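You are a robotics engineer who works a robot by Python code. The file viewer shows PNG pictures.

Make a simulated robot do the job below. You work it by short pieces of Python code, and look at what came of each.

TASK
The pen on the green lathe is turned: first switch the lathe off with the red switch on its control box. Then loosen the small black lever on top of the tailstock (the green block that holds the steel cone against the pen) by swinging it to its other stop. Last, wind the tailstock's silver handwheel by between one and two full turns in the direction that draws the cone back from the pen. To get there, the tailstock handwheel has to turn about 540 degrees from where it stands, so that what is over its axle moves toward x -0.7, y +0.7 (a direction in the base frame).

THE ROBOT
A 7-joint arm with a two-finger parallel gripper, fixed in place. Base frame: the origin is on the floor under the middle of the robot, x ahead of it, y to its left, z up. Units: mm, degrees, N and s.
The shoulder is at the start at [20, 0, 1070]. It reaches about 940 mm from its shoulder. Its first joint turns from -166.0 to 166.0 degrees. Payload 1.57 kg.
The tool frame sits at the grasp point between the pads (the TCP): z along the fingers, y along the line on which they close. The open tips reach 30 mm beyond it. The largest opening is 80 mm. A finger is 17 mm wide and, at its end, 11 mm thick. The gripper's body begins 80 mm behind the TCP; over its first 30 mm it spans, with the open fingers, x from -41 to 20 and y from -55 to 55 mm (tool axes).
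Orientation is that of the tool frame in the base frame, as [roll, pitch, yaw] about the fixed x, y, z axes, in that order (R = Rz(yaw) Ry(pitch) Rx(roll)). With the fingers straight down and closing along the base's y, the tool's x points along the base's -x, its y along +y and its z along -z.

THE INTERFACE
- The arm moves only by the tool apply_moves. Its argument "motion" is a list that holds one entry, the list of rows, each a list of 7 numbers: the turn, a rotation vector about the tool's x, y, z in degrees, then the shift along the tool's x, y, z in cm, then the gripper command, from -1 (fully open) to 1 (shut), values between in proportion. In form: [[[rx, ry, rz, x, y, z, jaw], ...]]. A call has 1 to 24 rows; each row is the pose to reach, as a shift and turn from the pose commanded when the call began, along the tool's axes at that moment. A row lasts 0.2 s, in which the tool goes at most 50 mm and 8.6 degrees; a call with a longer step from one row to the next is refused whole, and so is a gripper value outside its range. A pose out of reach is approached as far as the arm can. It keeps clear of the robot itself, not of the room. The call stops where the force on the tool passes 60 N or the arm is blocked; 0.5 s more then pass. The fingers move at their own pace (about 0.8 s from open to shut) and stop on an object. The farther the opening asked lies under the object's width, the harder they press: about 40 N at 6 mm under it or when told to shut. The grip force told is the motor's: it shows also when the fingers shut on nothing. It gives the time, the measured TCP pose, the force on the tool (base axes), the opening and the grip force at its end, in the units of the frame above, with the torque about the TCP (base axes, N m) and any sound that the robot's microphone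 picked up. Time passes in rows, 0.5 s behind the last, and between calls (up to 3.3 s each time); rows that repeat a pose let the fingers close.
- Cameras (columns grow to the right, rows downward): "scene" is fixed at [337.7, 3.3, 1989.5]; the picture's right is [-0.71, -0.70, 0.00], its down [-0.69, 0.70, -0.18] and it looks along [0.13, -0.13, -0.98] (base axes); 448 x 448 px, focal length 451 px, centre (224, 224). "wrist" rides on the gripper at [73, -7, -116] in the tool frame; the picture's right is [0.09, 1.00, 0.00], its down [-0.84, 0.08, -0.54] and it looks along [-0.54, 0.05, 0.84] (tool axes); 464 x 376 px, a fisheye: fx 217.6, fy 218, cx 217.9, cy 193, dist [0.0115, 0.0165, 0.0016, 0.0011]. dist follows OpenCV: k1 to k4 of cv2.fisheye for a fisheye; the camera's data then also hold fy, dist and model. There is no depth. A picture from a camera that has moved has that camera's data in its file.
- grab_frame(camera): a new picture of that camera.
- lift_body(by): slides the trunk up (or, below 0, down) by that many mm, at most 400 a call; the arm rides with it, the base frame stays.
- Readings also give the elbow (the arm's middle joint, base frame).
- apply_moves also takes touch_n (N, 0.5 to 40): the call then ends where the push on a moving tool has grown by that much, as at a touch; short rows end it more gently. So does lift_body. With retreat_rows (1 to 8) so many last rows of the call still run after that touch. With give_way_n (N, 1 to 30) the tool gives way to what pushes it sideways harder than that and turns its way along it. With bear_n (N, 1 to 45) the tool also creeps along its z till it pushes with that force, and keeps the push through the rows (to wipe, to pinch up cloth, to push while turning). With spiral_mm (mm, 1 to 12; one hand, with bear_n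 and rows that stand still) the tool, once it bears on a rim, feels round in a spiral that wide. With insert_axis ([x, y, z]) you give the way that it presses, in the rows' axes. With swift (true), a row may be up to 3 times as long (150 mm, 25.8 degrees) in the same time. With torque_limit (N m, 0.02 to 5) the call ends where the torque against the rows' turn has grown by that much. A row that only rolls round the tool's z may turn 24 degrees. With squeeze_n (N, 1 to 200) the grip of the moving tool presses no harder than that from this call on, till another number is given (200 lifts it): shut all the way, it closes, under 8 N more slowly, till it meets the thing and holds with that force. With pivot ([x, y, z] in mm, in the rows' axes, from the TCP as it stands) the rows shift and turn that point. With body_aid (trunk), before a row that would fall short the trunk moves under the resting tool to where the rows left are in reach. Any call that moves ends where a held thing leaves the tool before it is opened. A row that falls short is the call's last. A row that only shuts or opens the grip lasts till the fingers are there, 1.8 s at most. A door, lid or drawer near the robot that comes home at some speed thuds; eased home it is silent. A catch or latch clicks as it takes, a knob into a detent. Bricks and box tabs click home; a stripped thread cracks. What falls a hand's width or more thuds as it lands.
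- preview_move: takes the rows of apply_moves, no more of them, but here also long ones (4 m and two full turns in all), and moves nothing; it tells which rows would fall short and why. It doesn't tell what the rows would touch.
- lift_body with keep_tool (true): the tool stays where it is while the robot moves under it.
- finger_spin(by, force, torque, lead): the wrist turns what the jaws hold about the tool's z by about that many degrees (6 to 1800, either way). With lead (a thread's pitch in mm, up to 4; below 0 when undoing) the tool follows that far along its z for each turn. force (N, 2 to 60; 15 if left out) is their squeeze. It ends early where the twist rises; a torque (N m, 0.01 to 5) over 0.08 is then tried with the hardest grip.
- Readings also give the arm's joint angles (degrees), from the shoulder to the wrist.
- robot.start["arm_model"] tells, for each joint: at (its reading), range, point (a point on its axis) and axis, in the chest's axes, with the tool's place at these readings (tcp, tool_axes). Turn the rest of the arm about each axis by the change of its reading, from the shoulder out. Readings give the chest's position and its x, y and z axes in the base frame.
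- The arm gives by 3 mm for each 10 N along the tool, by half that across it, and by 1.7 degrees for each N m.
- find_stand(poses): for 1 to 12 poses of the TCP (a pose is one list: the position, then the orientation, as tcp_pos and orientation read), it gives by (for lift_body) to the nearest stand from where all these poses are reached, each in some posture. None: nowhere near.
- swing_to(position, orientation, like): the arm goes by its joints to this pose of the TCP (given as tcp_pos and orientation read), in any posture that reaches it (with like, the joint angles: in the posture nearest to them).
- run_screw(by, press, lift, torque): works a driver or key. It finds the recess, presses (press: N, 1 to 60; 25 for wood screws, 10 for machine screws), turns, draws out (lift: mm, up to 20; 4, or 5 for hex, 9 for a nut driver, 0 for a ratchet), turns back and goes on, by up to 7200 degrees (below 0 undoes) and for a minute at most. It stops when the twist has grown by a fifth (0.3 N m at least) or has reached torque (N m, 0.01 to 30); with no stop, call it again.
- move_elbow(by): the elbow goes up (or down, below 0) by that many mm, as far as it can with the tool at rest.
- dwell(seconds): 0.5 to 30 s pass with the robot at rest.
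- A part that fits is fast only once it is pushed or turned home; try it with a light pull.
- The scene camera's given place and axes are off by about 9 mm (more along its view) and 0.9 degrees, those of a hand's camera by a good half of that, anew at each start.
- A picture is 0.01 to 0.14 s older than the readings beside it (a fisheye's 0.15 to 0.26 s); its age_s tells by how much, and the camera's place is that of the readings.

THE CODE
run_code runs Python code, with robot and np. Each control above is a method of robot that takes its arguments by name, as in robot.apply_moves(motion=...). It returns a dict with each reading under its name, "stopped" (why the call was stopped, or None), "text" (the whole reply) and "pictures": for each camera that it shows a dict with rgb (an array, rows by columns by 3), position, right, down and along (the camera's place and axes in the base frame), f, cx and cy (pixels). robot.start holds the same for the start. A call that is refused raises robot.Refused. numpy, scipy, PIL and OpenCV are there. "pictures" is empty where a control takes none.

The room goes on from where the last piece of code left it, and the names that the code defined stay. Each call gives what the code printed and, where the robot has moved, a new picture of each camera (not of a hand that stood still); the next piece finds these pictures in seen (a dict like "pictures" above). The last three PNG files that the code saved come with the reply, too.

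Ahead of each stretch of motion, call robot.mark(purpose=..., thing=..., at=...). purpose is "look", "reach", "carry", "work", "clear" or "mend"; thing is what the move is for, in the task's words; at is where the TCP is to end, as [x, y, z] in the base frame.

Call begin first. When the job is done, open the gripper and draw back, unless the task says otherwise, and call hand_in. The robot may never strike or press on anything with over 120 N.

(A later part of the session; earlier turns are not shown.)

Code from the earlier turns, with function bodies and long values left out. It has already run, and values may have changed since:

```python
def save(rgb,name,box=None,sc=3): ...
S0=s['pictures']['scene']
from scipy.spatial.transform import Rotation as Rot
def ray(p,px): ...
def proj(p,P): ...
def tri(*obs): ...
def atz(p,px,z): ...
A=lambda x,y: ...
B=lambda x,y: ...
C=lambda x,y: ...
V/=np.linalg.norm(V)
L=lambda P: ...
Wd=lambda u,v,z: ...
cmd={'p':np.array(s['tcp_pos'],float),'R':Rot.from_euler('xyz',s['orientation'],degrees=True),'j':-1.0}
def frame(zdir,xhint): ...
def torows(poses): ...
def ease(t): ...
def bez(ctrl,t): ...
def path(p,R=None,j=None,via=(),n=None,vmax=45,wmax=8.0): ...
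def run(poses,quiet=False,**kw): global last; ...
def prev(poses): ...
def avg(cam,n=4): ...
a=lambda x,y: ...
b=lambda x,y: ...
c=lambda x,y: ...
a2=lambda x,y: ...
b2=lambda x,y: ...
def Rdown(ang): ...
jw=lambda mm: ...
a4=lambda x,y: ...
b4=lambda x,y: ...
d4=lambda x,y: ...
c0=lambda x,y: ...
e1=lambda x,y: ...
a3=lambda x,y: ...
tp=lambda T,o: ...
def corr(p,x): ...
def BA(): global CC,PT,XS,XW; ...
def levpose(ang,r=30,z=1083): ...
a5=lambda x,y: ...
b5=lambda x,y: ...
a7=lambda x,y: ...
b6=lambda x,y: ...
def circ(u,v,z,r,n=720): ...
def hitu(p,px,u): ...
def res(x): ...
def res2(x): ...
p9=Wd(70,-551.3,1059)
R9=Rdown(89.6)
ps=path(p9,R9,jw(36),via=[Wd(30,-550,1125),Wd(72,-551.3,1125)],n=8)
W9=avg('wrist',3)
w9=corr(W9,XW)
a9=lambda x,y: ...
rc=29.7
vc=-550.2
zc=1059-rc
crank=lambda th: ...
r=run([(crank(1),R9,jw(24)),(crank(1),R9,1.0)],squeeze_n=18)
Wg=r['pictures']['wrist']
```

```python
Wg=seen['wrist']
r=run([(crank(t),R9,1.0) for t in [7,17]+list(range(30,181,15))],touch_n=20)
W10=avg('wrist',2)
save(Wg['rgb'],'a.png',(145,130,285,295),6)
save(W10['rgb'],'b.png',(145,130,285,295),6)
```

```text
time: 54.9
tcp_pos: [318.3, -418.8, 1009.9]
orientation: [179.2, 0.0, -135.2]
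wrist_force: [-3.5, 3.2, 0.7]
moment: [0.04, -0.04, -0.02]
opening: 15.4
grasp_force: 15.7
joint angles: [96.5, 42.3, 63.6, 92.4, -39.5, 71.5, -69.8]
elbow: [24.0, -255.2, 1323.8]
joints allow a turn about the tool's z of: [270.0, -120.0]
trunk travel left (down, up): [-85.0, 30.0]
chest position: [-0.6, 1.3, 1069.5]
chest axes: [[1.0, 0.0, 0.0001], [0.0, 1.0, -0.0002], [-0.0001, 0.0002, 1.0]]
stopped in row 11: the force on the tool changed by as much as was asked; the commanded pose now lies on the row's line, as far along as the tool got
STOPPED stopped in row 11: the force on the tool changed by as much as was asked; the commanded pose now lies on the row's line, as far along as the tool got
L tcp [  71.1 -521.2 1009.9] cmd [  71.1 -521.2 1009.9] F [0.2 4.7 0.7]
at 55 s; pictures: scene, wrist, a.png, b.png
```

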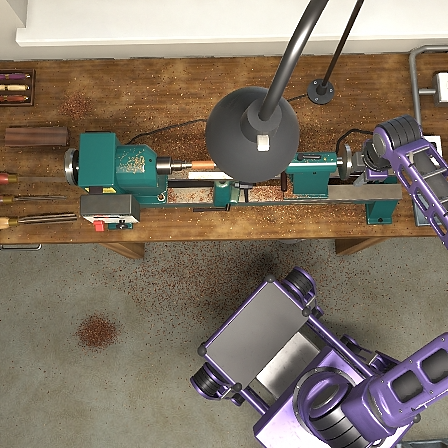

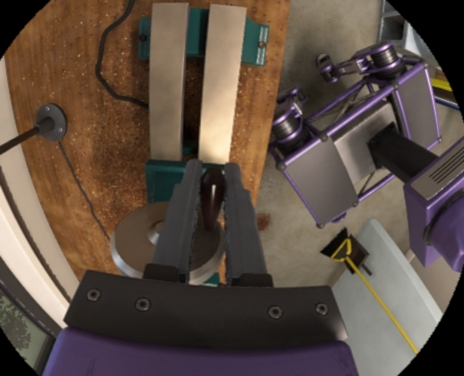

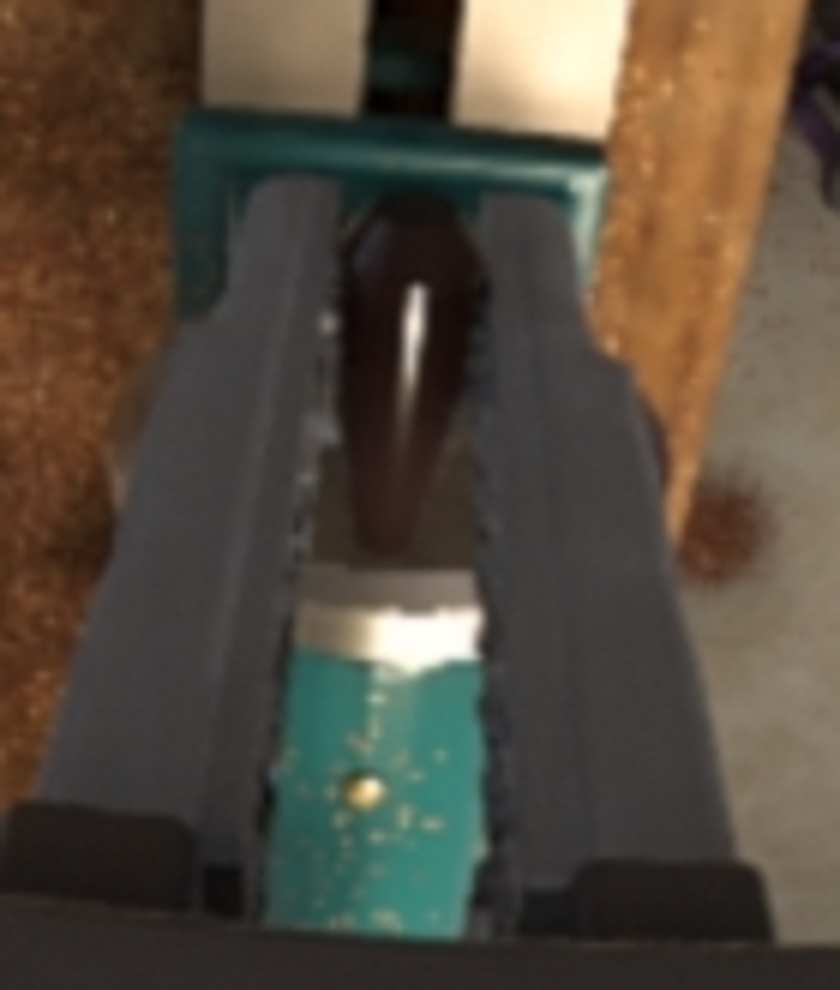

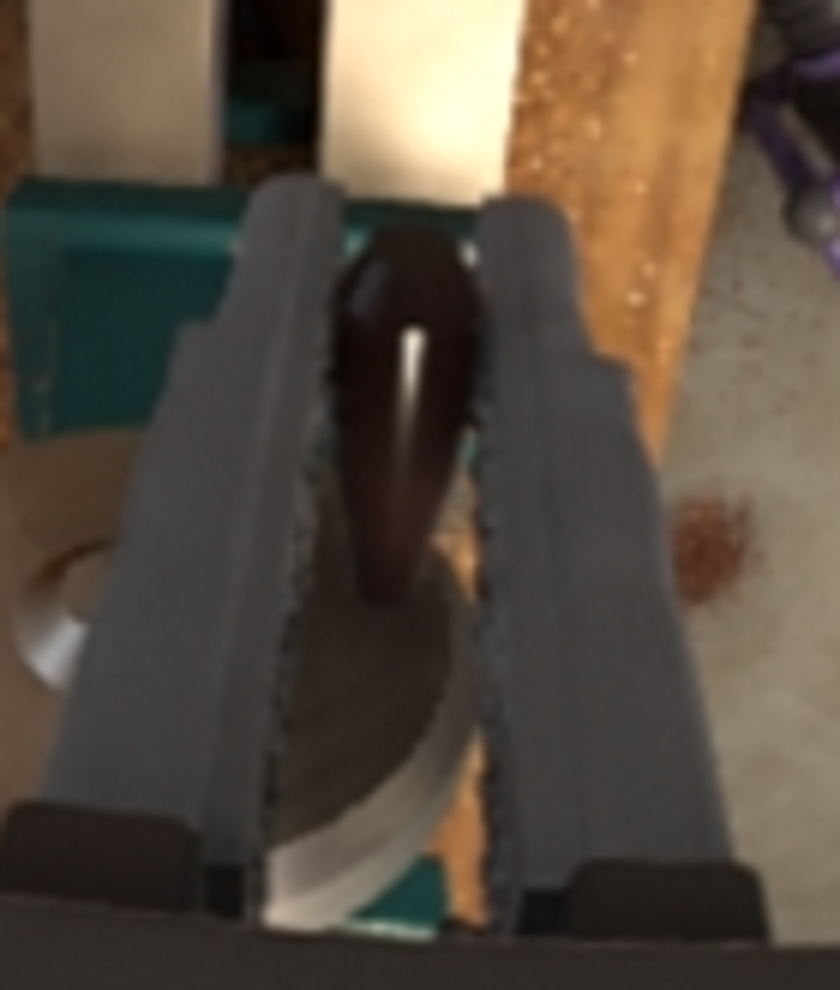

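```python
a10=lambda x,y:(145+x/6,130+y/6)
wg=corr(Wg,XW);w10=corr(W10,XW)
print('before',hitu(wg,a10(386,533),43.5),hitu(wg,a10(414,218),87))
q=hitu(w10,a10(385,581),43.5);print('now',q,hitu(w10,a10(411,257),87))
print('angle',np.degrees(np.arctan2(q[1]+550.8,q[2]-1020.7)),'radius',np.hypot(q[1]+550.8,q[2]-1020.7),'above TCP',q[2]-1009.9)
# quasi-static model: rigid handle between two pads
def sim(hand,th0,s0,mu=1.0,N=16,tw=100.,rh=7.8,R=29.7,kv=5.,kz=3.3):
    th=np.radians(th0);s_=s0;out=[]
    for a_,b_ in zip(hand[:-1],hand[1:]):
        for t in np.linspace(0,1,30)[1:]:
            h=a_+(b_-a_)*t
            for it in range(4000):
                Fv=kv*(h[0]-R*np.sin(th));Fz=kz*(h[1]+s_-R*np.cos(th))
                N1=max(N+Fv/2,max(Fv,0));N2=N1-Fv
                if abs(Fz)>mu*(N1+N2): s_-=np.sign(Fz)*0.01;continue
                T=R*(Fv*np.cos(th)-Fz*np.sin(th))
                if Fz<=-mu*Fv: d=1;fr=rh*(2*mu*N1+Fz)
                else: d=-1;fr=rh*(2*mu*N2-Fz)
                if T>tw+fr: th+=0.001;s_+=d*rh*0.001
                else: break
        out.append((np.degrees(th),s_,Fv,Fz))
    return np.array(out)
ths=np.radians([1,7,17]+list(range(30,151,15)))
for mu in (0.7,1.0,1.4): print(mu,sim(np.c_[29.7*np.sin(ths),29.7*np.cos(ths)+8.3],1,-8.3,mu=mu)[-5:].round(1).tolist())
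```

```text
before [  43.5 -551.1 1052.4] [  87.  -551.1 1055.3]
now [  43.5 -523.  1013.6] [  87.  -523.  1015.4]
angle 104.34685848703646 radius 28.72396706739319 above TCP 3.6824472716779155
0.7 [[77.9, -4.3, 3.3, -7.3], [90.1, -2.6, -5.1, -6.5], [103.2, -0.9, -16.0, -2.1], [117.5, 1.1, -26.7, 7.1], [133.1, 3.2, -34.1, 20.2]]
1.0 [[77.9, -5.0, 3.3, -9.6], [90.4, -3.3, -5.1, -8.2], [103.8, -1.5, -15.6, -3.1], [118.4, 0.5, -25.6, 6.4], [134.2, 2.7, -32.3, 19.5]]
1.4 [[78.2, -6.0, 3.1, -12.5], [91.0, -4.3, -5.0, -10.4], [104.8, -2.4, -15.0, -4.6], [119.5, -0.4, -24.2, 5.0], [135.4, 1.7, -30.1, 18.0]]
at 55 s; pictures: none, as the robot has not moved
```

```python
def plan(th0,s0,sw,rate,th1=541,step=15,R=29.5):
    out=[];s_=s0;t=th0;nxt=th0+step*0.6
    while t<th1:
        ph=(t-sw)%360
        d=-1 if ph<180 else 1
        s_+=d*rate*np.radians(0.5);t+=0.5
        if t>=nxt or t>=th1: out.append((t,R*np.sin(np.radians(t)),R*np.cos(np.radians(t))-s_,s_));nxt+=step
    return np.array(out)
for sw in (165,180,200):
  for rate in (6.5,7.3,7.8):
    pl=plan(104.5,3.5,sw,rate);m=[]
    for mu,tw,dv,dz in [(1,100,0,0),(0.7,150,1,1),(1.4,50,-1,-1),(1,200,1,-1.5),(1,30,-1,1.5)]:
        hand=np.vstack([[29.7*np.sin(np.radians(104.5)),29.7*np.cos(np.radians(104.5))-3.5],pl[:,1:3]+[dv,dz]])
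        o=sim(hand,104.5,3.5,mu=mu,tw=tw);m.append(round(float(np.hypot(o[:,2],o[:,3]).max())))
    print(sw,rate,m,'s',pl[:,3].min().round(1),pl[:,3].max().round(1),'end',o[-1].round(0))
```

```text
165 6.5 [18, 17, 21, 21, 17] s -9.3 9.6 end [539.  10.  -9.  11.]
165 7.3 [16, 15, 21, 21, 16] s -10.9 10.4 end [539.  11.  -9.  10.]
165 7.8 [16, 14, 21, 21, 16] s -11.9 10.9 end [539.  11.  -9.   9.]
180 6.5 [16, 14, 17, 19, 14] s -7.6 12.0 end [539.  13.  -9.   8.]
180 7.3 [14, 13, 17, 17, 12] s -9.0 13.0 end [540.  12.  -8.   2.]
180 7.8 [13, 13, 16, 17, 12] s -9.8 13.6 end [540.  12.  -7.  -1.]
200 6.5 [13, 16, 14, 17, 14] s -5.7 13.9 end [539.  13.  -9.  10.]
200 7.3 [12, 11, 14, 15, 12] s -6.8 15.2 end [540.  13.  -8.   4.]
200 7.8 [12, 11, 14, 15, 11] s -7.5 16.0 end [540.  13.  -8.   1.]
at 55 s; pictures: none, as the robot has not moved
```

```python
cmd['R']=R9;cmd['p']=Wd(71.0,-521.8,1009.8)
pl=plan(104.5,3.5,190,7.5)
def Rt(tilt): return R9*Rot.from_rotvec([0,-np.radians(tilt),0])
print('tool z at tilt',L(Rt(15).apply([0,0,100])))
zc=1020.7;vc=-550.6
allp=[(Wd(71+1.0*min(1,(i+1)/4),vc+x[1],zc+x[2]),Rt(15*min(1,(i+1)/4)),1.0) for i,x in enumerate(pl)]
k=int(np.argmin(abs(pl[:,0]-362)))+1
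print(pl[k-1],len(allp),k)
t=robot.preview_move(motion=[torows(allp[:k])])['text'];print(t)
if 'every row' in t and L(Rt(15).apply([0,0,100]))[0]<0:
    robot.mark(purpose="work",thing="tailstock's silver handwheel",at=[float(x) for x in allp[-1][0]])
    r=run(allp[:k],touch_n=28)
    W11=avg('wrist',2)
    save(W11['rgb'],'b.png',(145,130,285,295),6)
```

```text
tool z at tilt [-25.9  -0.2 -96.6]
[368.5   4.4  37.8  -8.7] 30 18
every row is in reach
time: 61.7
tcp_pos: [337.1, -438.5, 1057.7]
orientation: [179.9, 14.9, -135.0]
wrist_force: [4.2, 0.4, -3.5]
moment: [-0.01, -0.08, 0.07]
opening: 15.7
grasp_force: 16.8
joint angles: [99.2, 48.0, 69.0, 80.0, -29.6, 78.3, -78.5]
elbow: [12.2, -277.4, 1300.2]
joints allow a turn about the tool's z of: [280.0, -110.0]
trunk travel left (down, up): [-85.0, 30.0]
chest position: [0.9, -0.1, 1068.9]
chest axes: [[1.0, 0.0, -0.0006], [0.0, 1.0, 0.0005], [0.0006, -0.0005, 1.0]]
L tcp [  71.7 -548.4 1057.7] cmd [  72.  -546.2 1058.5] F [-3.3 -2.7 -3.5]
at 62 s; pictures: scene, wrist, b.png
```

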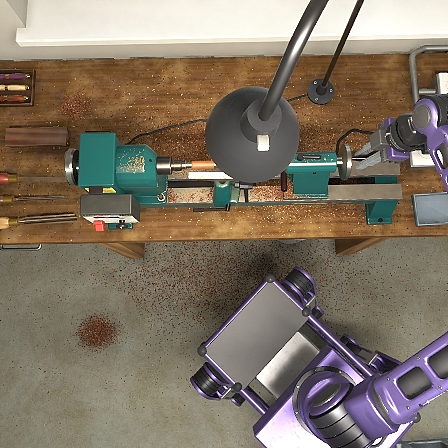

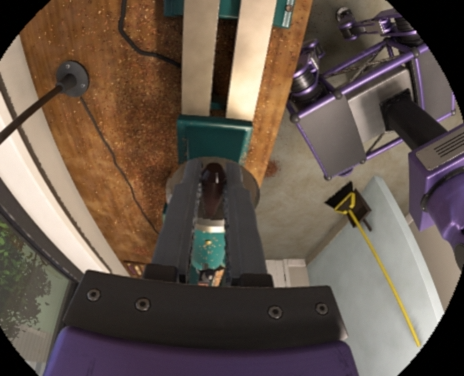

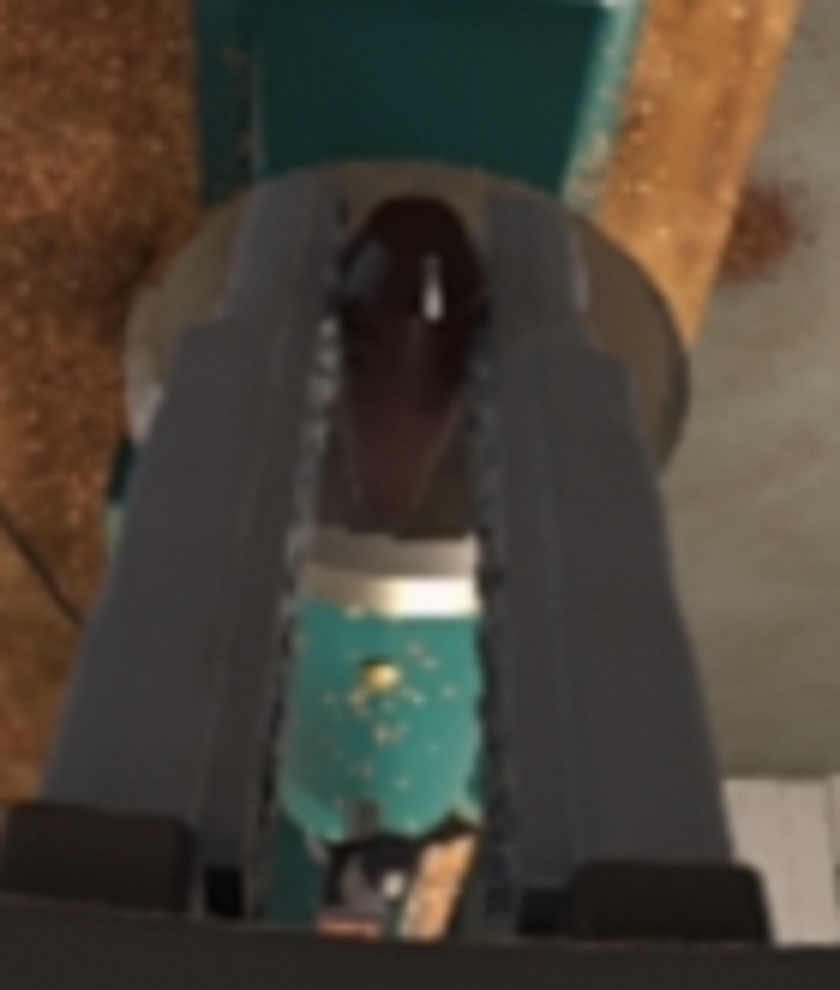

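```python
rest=allp[k:]
rest[-1]=(rest[-1][0]-V*1.0,rest[-1][1],1.0)
r=run(rest,touch_n=28)
W12=avg('wrist',2)
save(W12['rgb'],'b.png',(145,130,285,295),6)
```

```text
time: 66.3
tcp_pos: [340.5, -441.2, 981.0]
orientation: [-179.8, 15.1, -135.0]
wrist_force: [-2.1, 5.2, 0.7]
moment: [-0.11, -0.1, -0.05]
opening: 15.8
grasp_force: 18.6
joint angles: [98.4, 53.0, 65.1, 85.3, -33.8, 69.5, -77.7]
elbow: [9.4, -297.9, 1274.4]
joints allow a turn about the tool's z of: [290.0, -110.0]
trunk travel left (down, up): [-85.0, 30.0]
chest position: [1.1, 1.4, 1070.3]
chest axes: [[1.0, 0.0, 0.0001], [0.0, 1.0, -0.0003], [-0.0001, 0.0003, 1.0]]
L tcp [  71.2 -552.7  981. ] cmd [  72.  -552.1  977.7] F [-2.2  5.2  0.7]
at 66 s; pictures: scene, wrist, b.png
```

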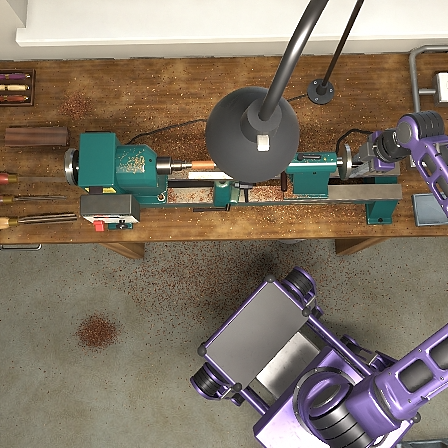

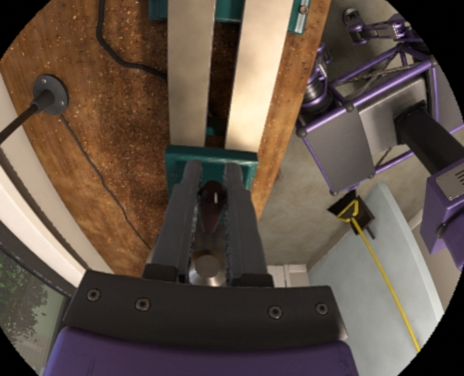

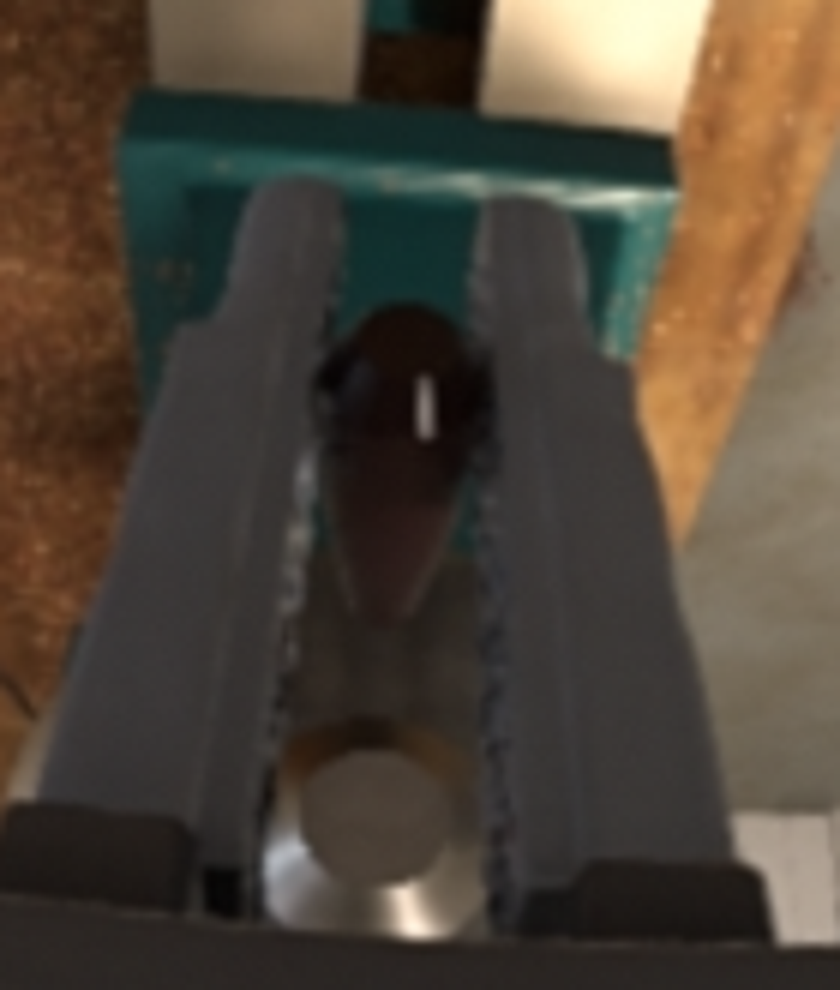

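```python
p12=cmd['p'].copy();R12=cmd['R']
p13=Wd(105,-535,1140)
robot.mark(purpose="clear",thing="tailstock's silver handwheel",at=[float(x) for x in p13])
cmd['j']=jw(40)
r=run([(p12,R12,jw(40))]+path(p13,R12,-1.0,via=[p12+R12.apply([0,0,-110])],n=7))
W13=avg('wrist',2);S13=avg('scene',3)
save(W13['rgb'],'a.png',(135,60,285,260),5)
save(np.vstack([np.asarray(S0['rgb'])[120:245,50:400],S13['rgb'][120:245,50:400]]),'b.png',None,4)
w13=corr(W13,XW)
for ang in (80,85): print(ang,(proj(w13,Wd(-72+38.5*np.sin(np.radians(ang)),-551+38.5*np.cos(np.radians(ang)),1070.2))-[135,60])*5)
```

```text
time: 69.0
tcp_pos: [305.5, -454.3, 1145.6]
orientation: [179.9, 14.9, -135.1]
wrist_force: [0.0, -0.8, 0.3]
moment: [0.01, 0.02, 0.0]
opening: 79.7
grasp_force: 0.1
joint angles: [100.6, 44.1, 70.9, 69.5, -26.3, 90.5, -82.8]
elbow: [7.2, -262.3, 1322.1]
joints allow a turn about the tool's z of: [280.0, -110.0]
trunk travel left (down, up): [-86.0, 29.0]
chest position: [1.2, 1.1, 1070.1]
chest axes: [[1.0, 0.0, 0.0], [0.0, 1.0, 0.0], [0.0, 0.0, 1.0]]
L tcp [ 105.2 -537.3 1145.6] cmd [ 105. -535. 1140.] F [ 0.6 -0.6  0.3]
80 [341.2 806. ]
85 [328.8 804.2]
at 69 s; pictures: scene, wrist, a.png, b.png
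```

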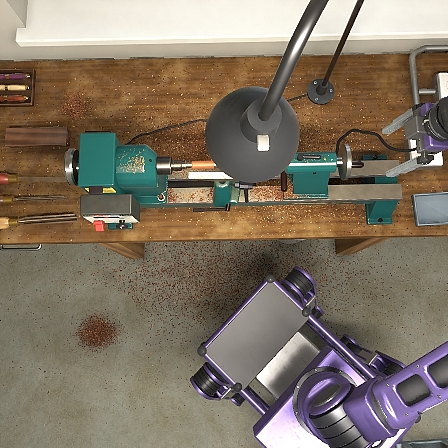

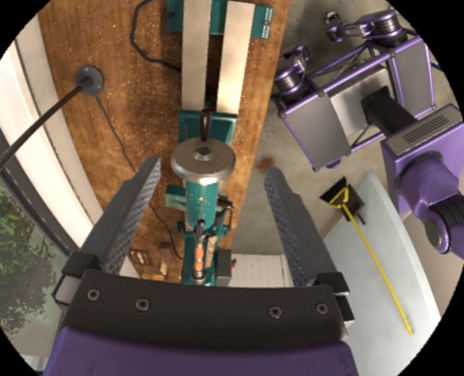

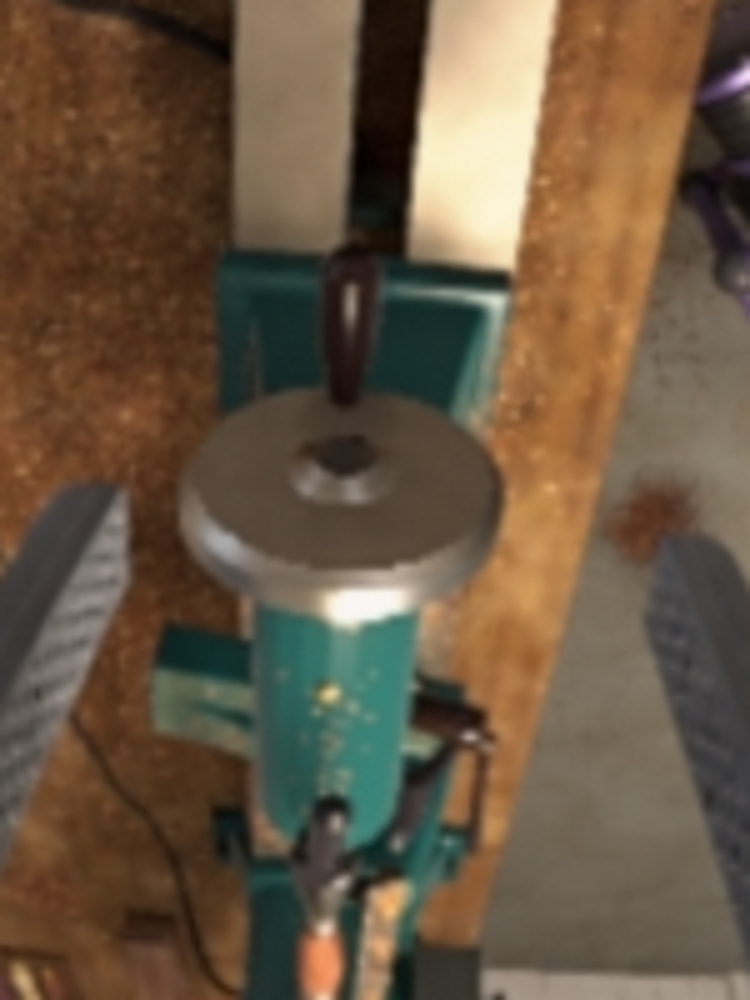

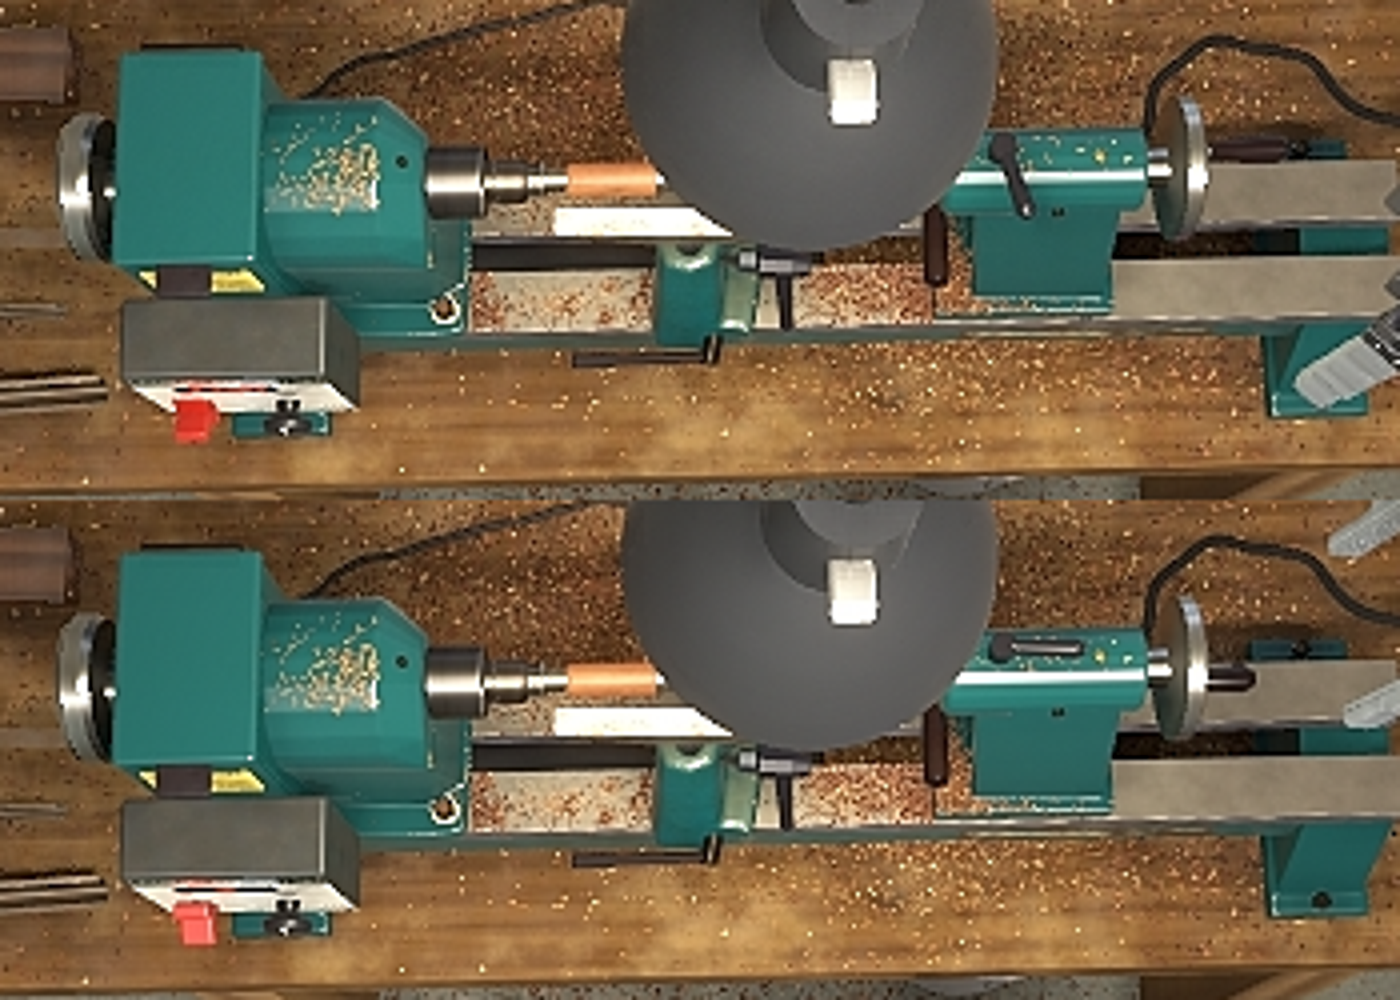

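Request:
hand_in()

```text
Handed in.
```

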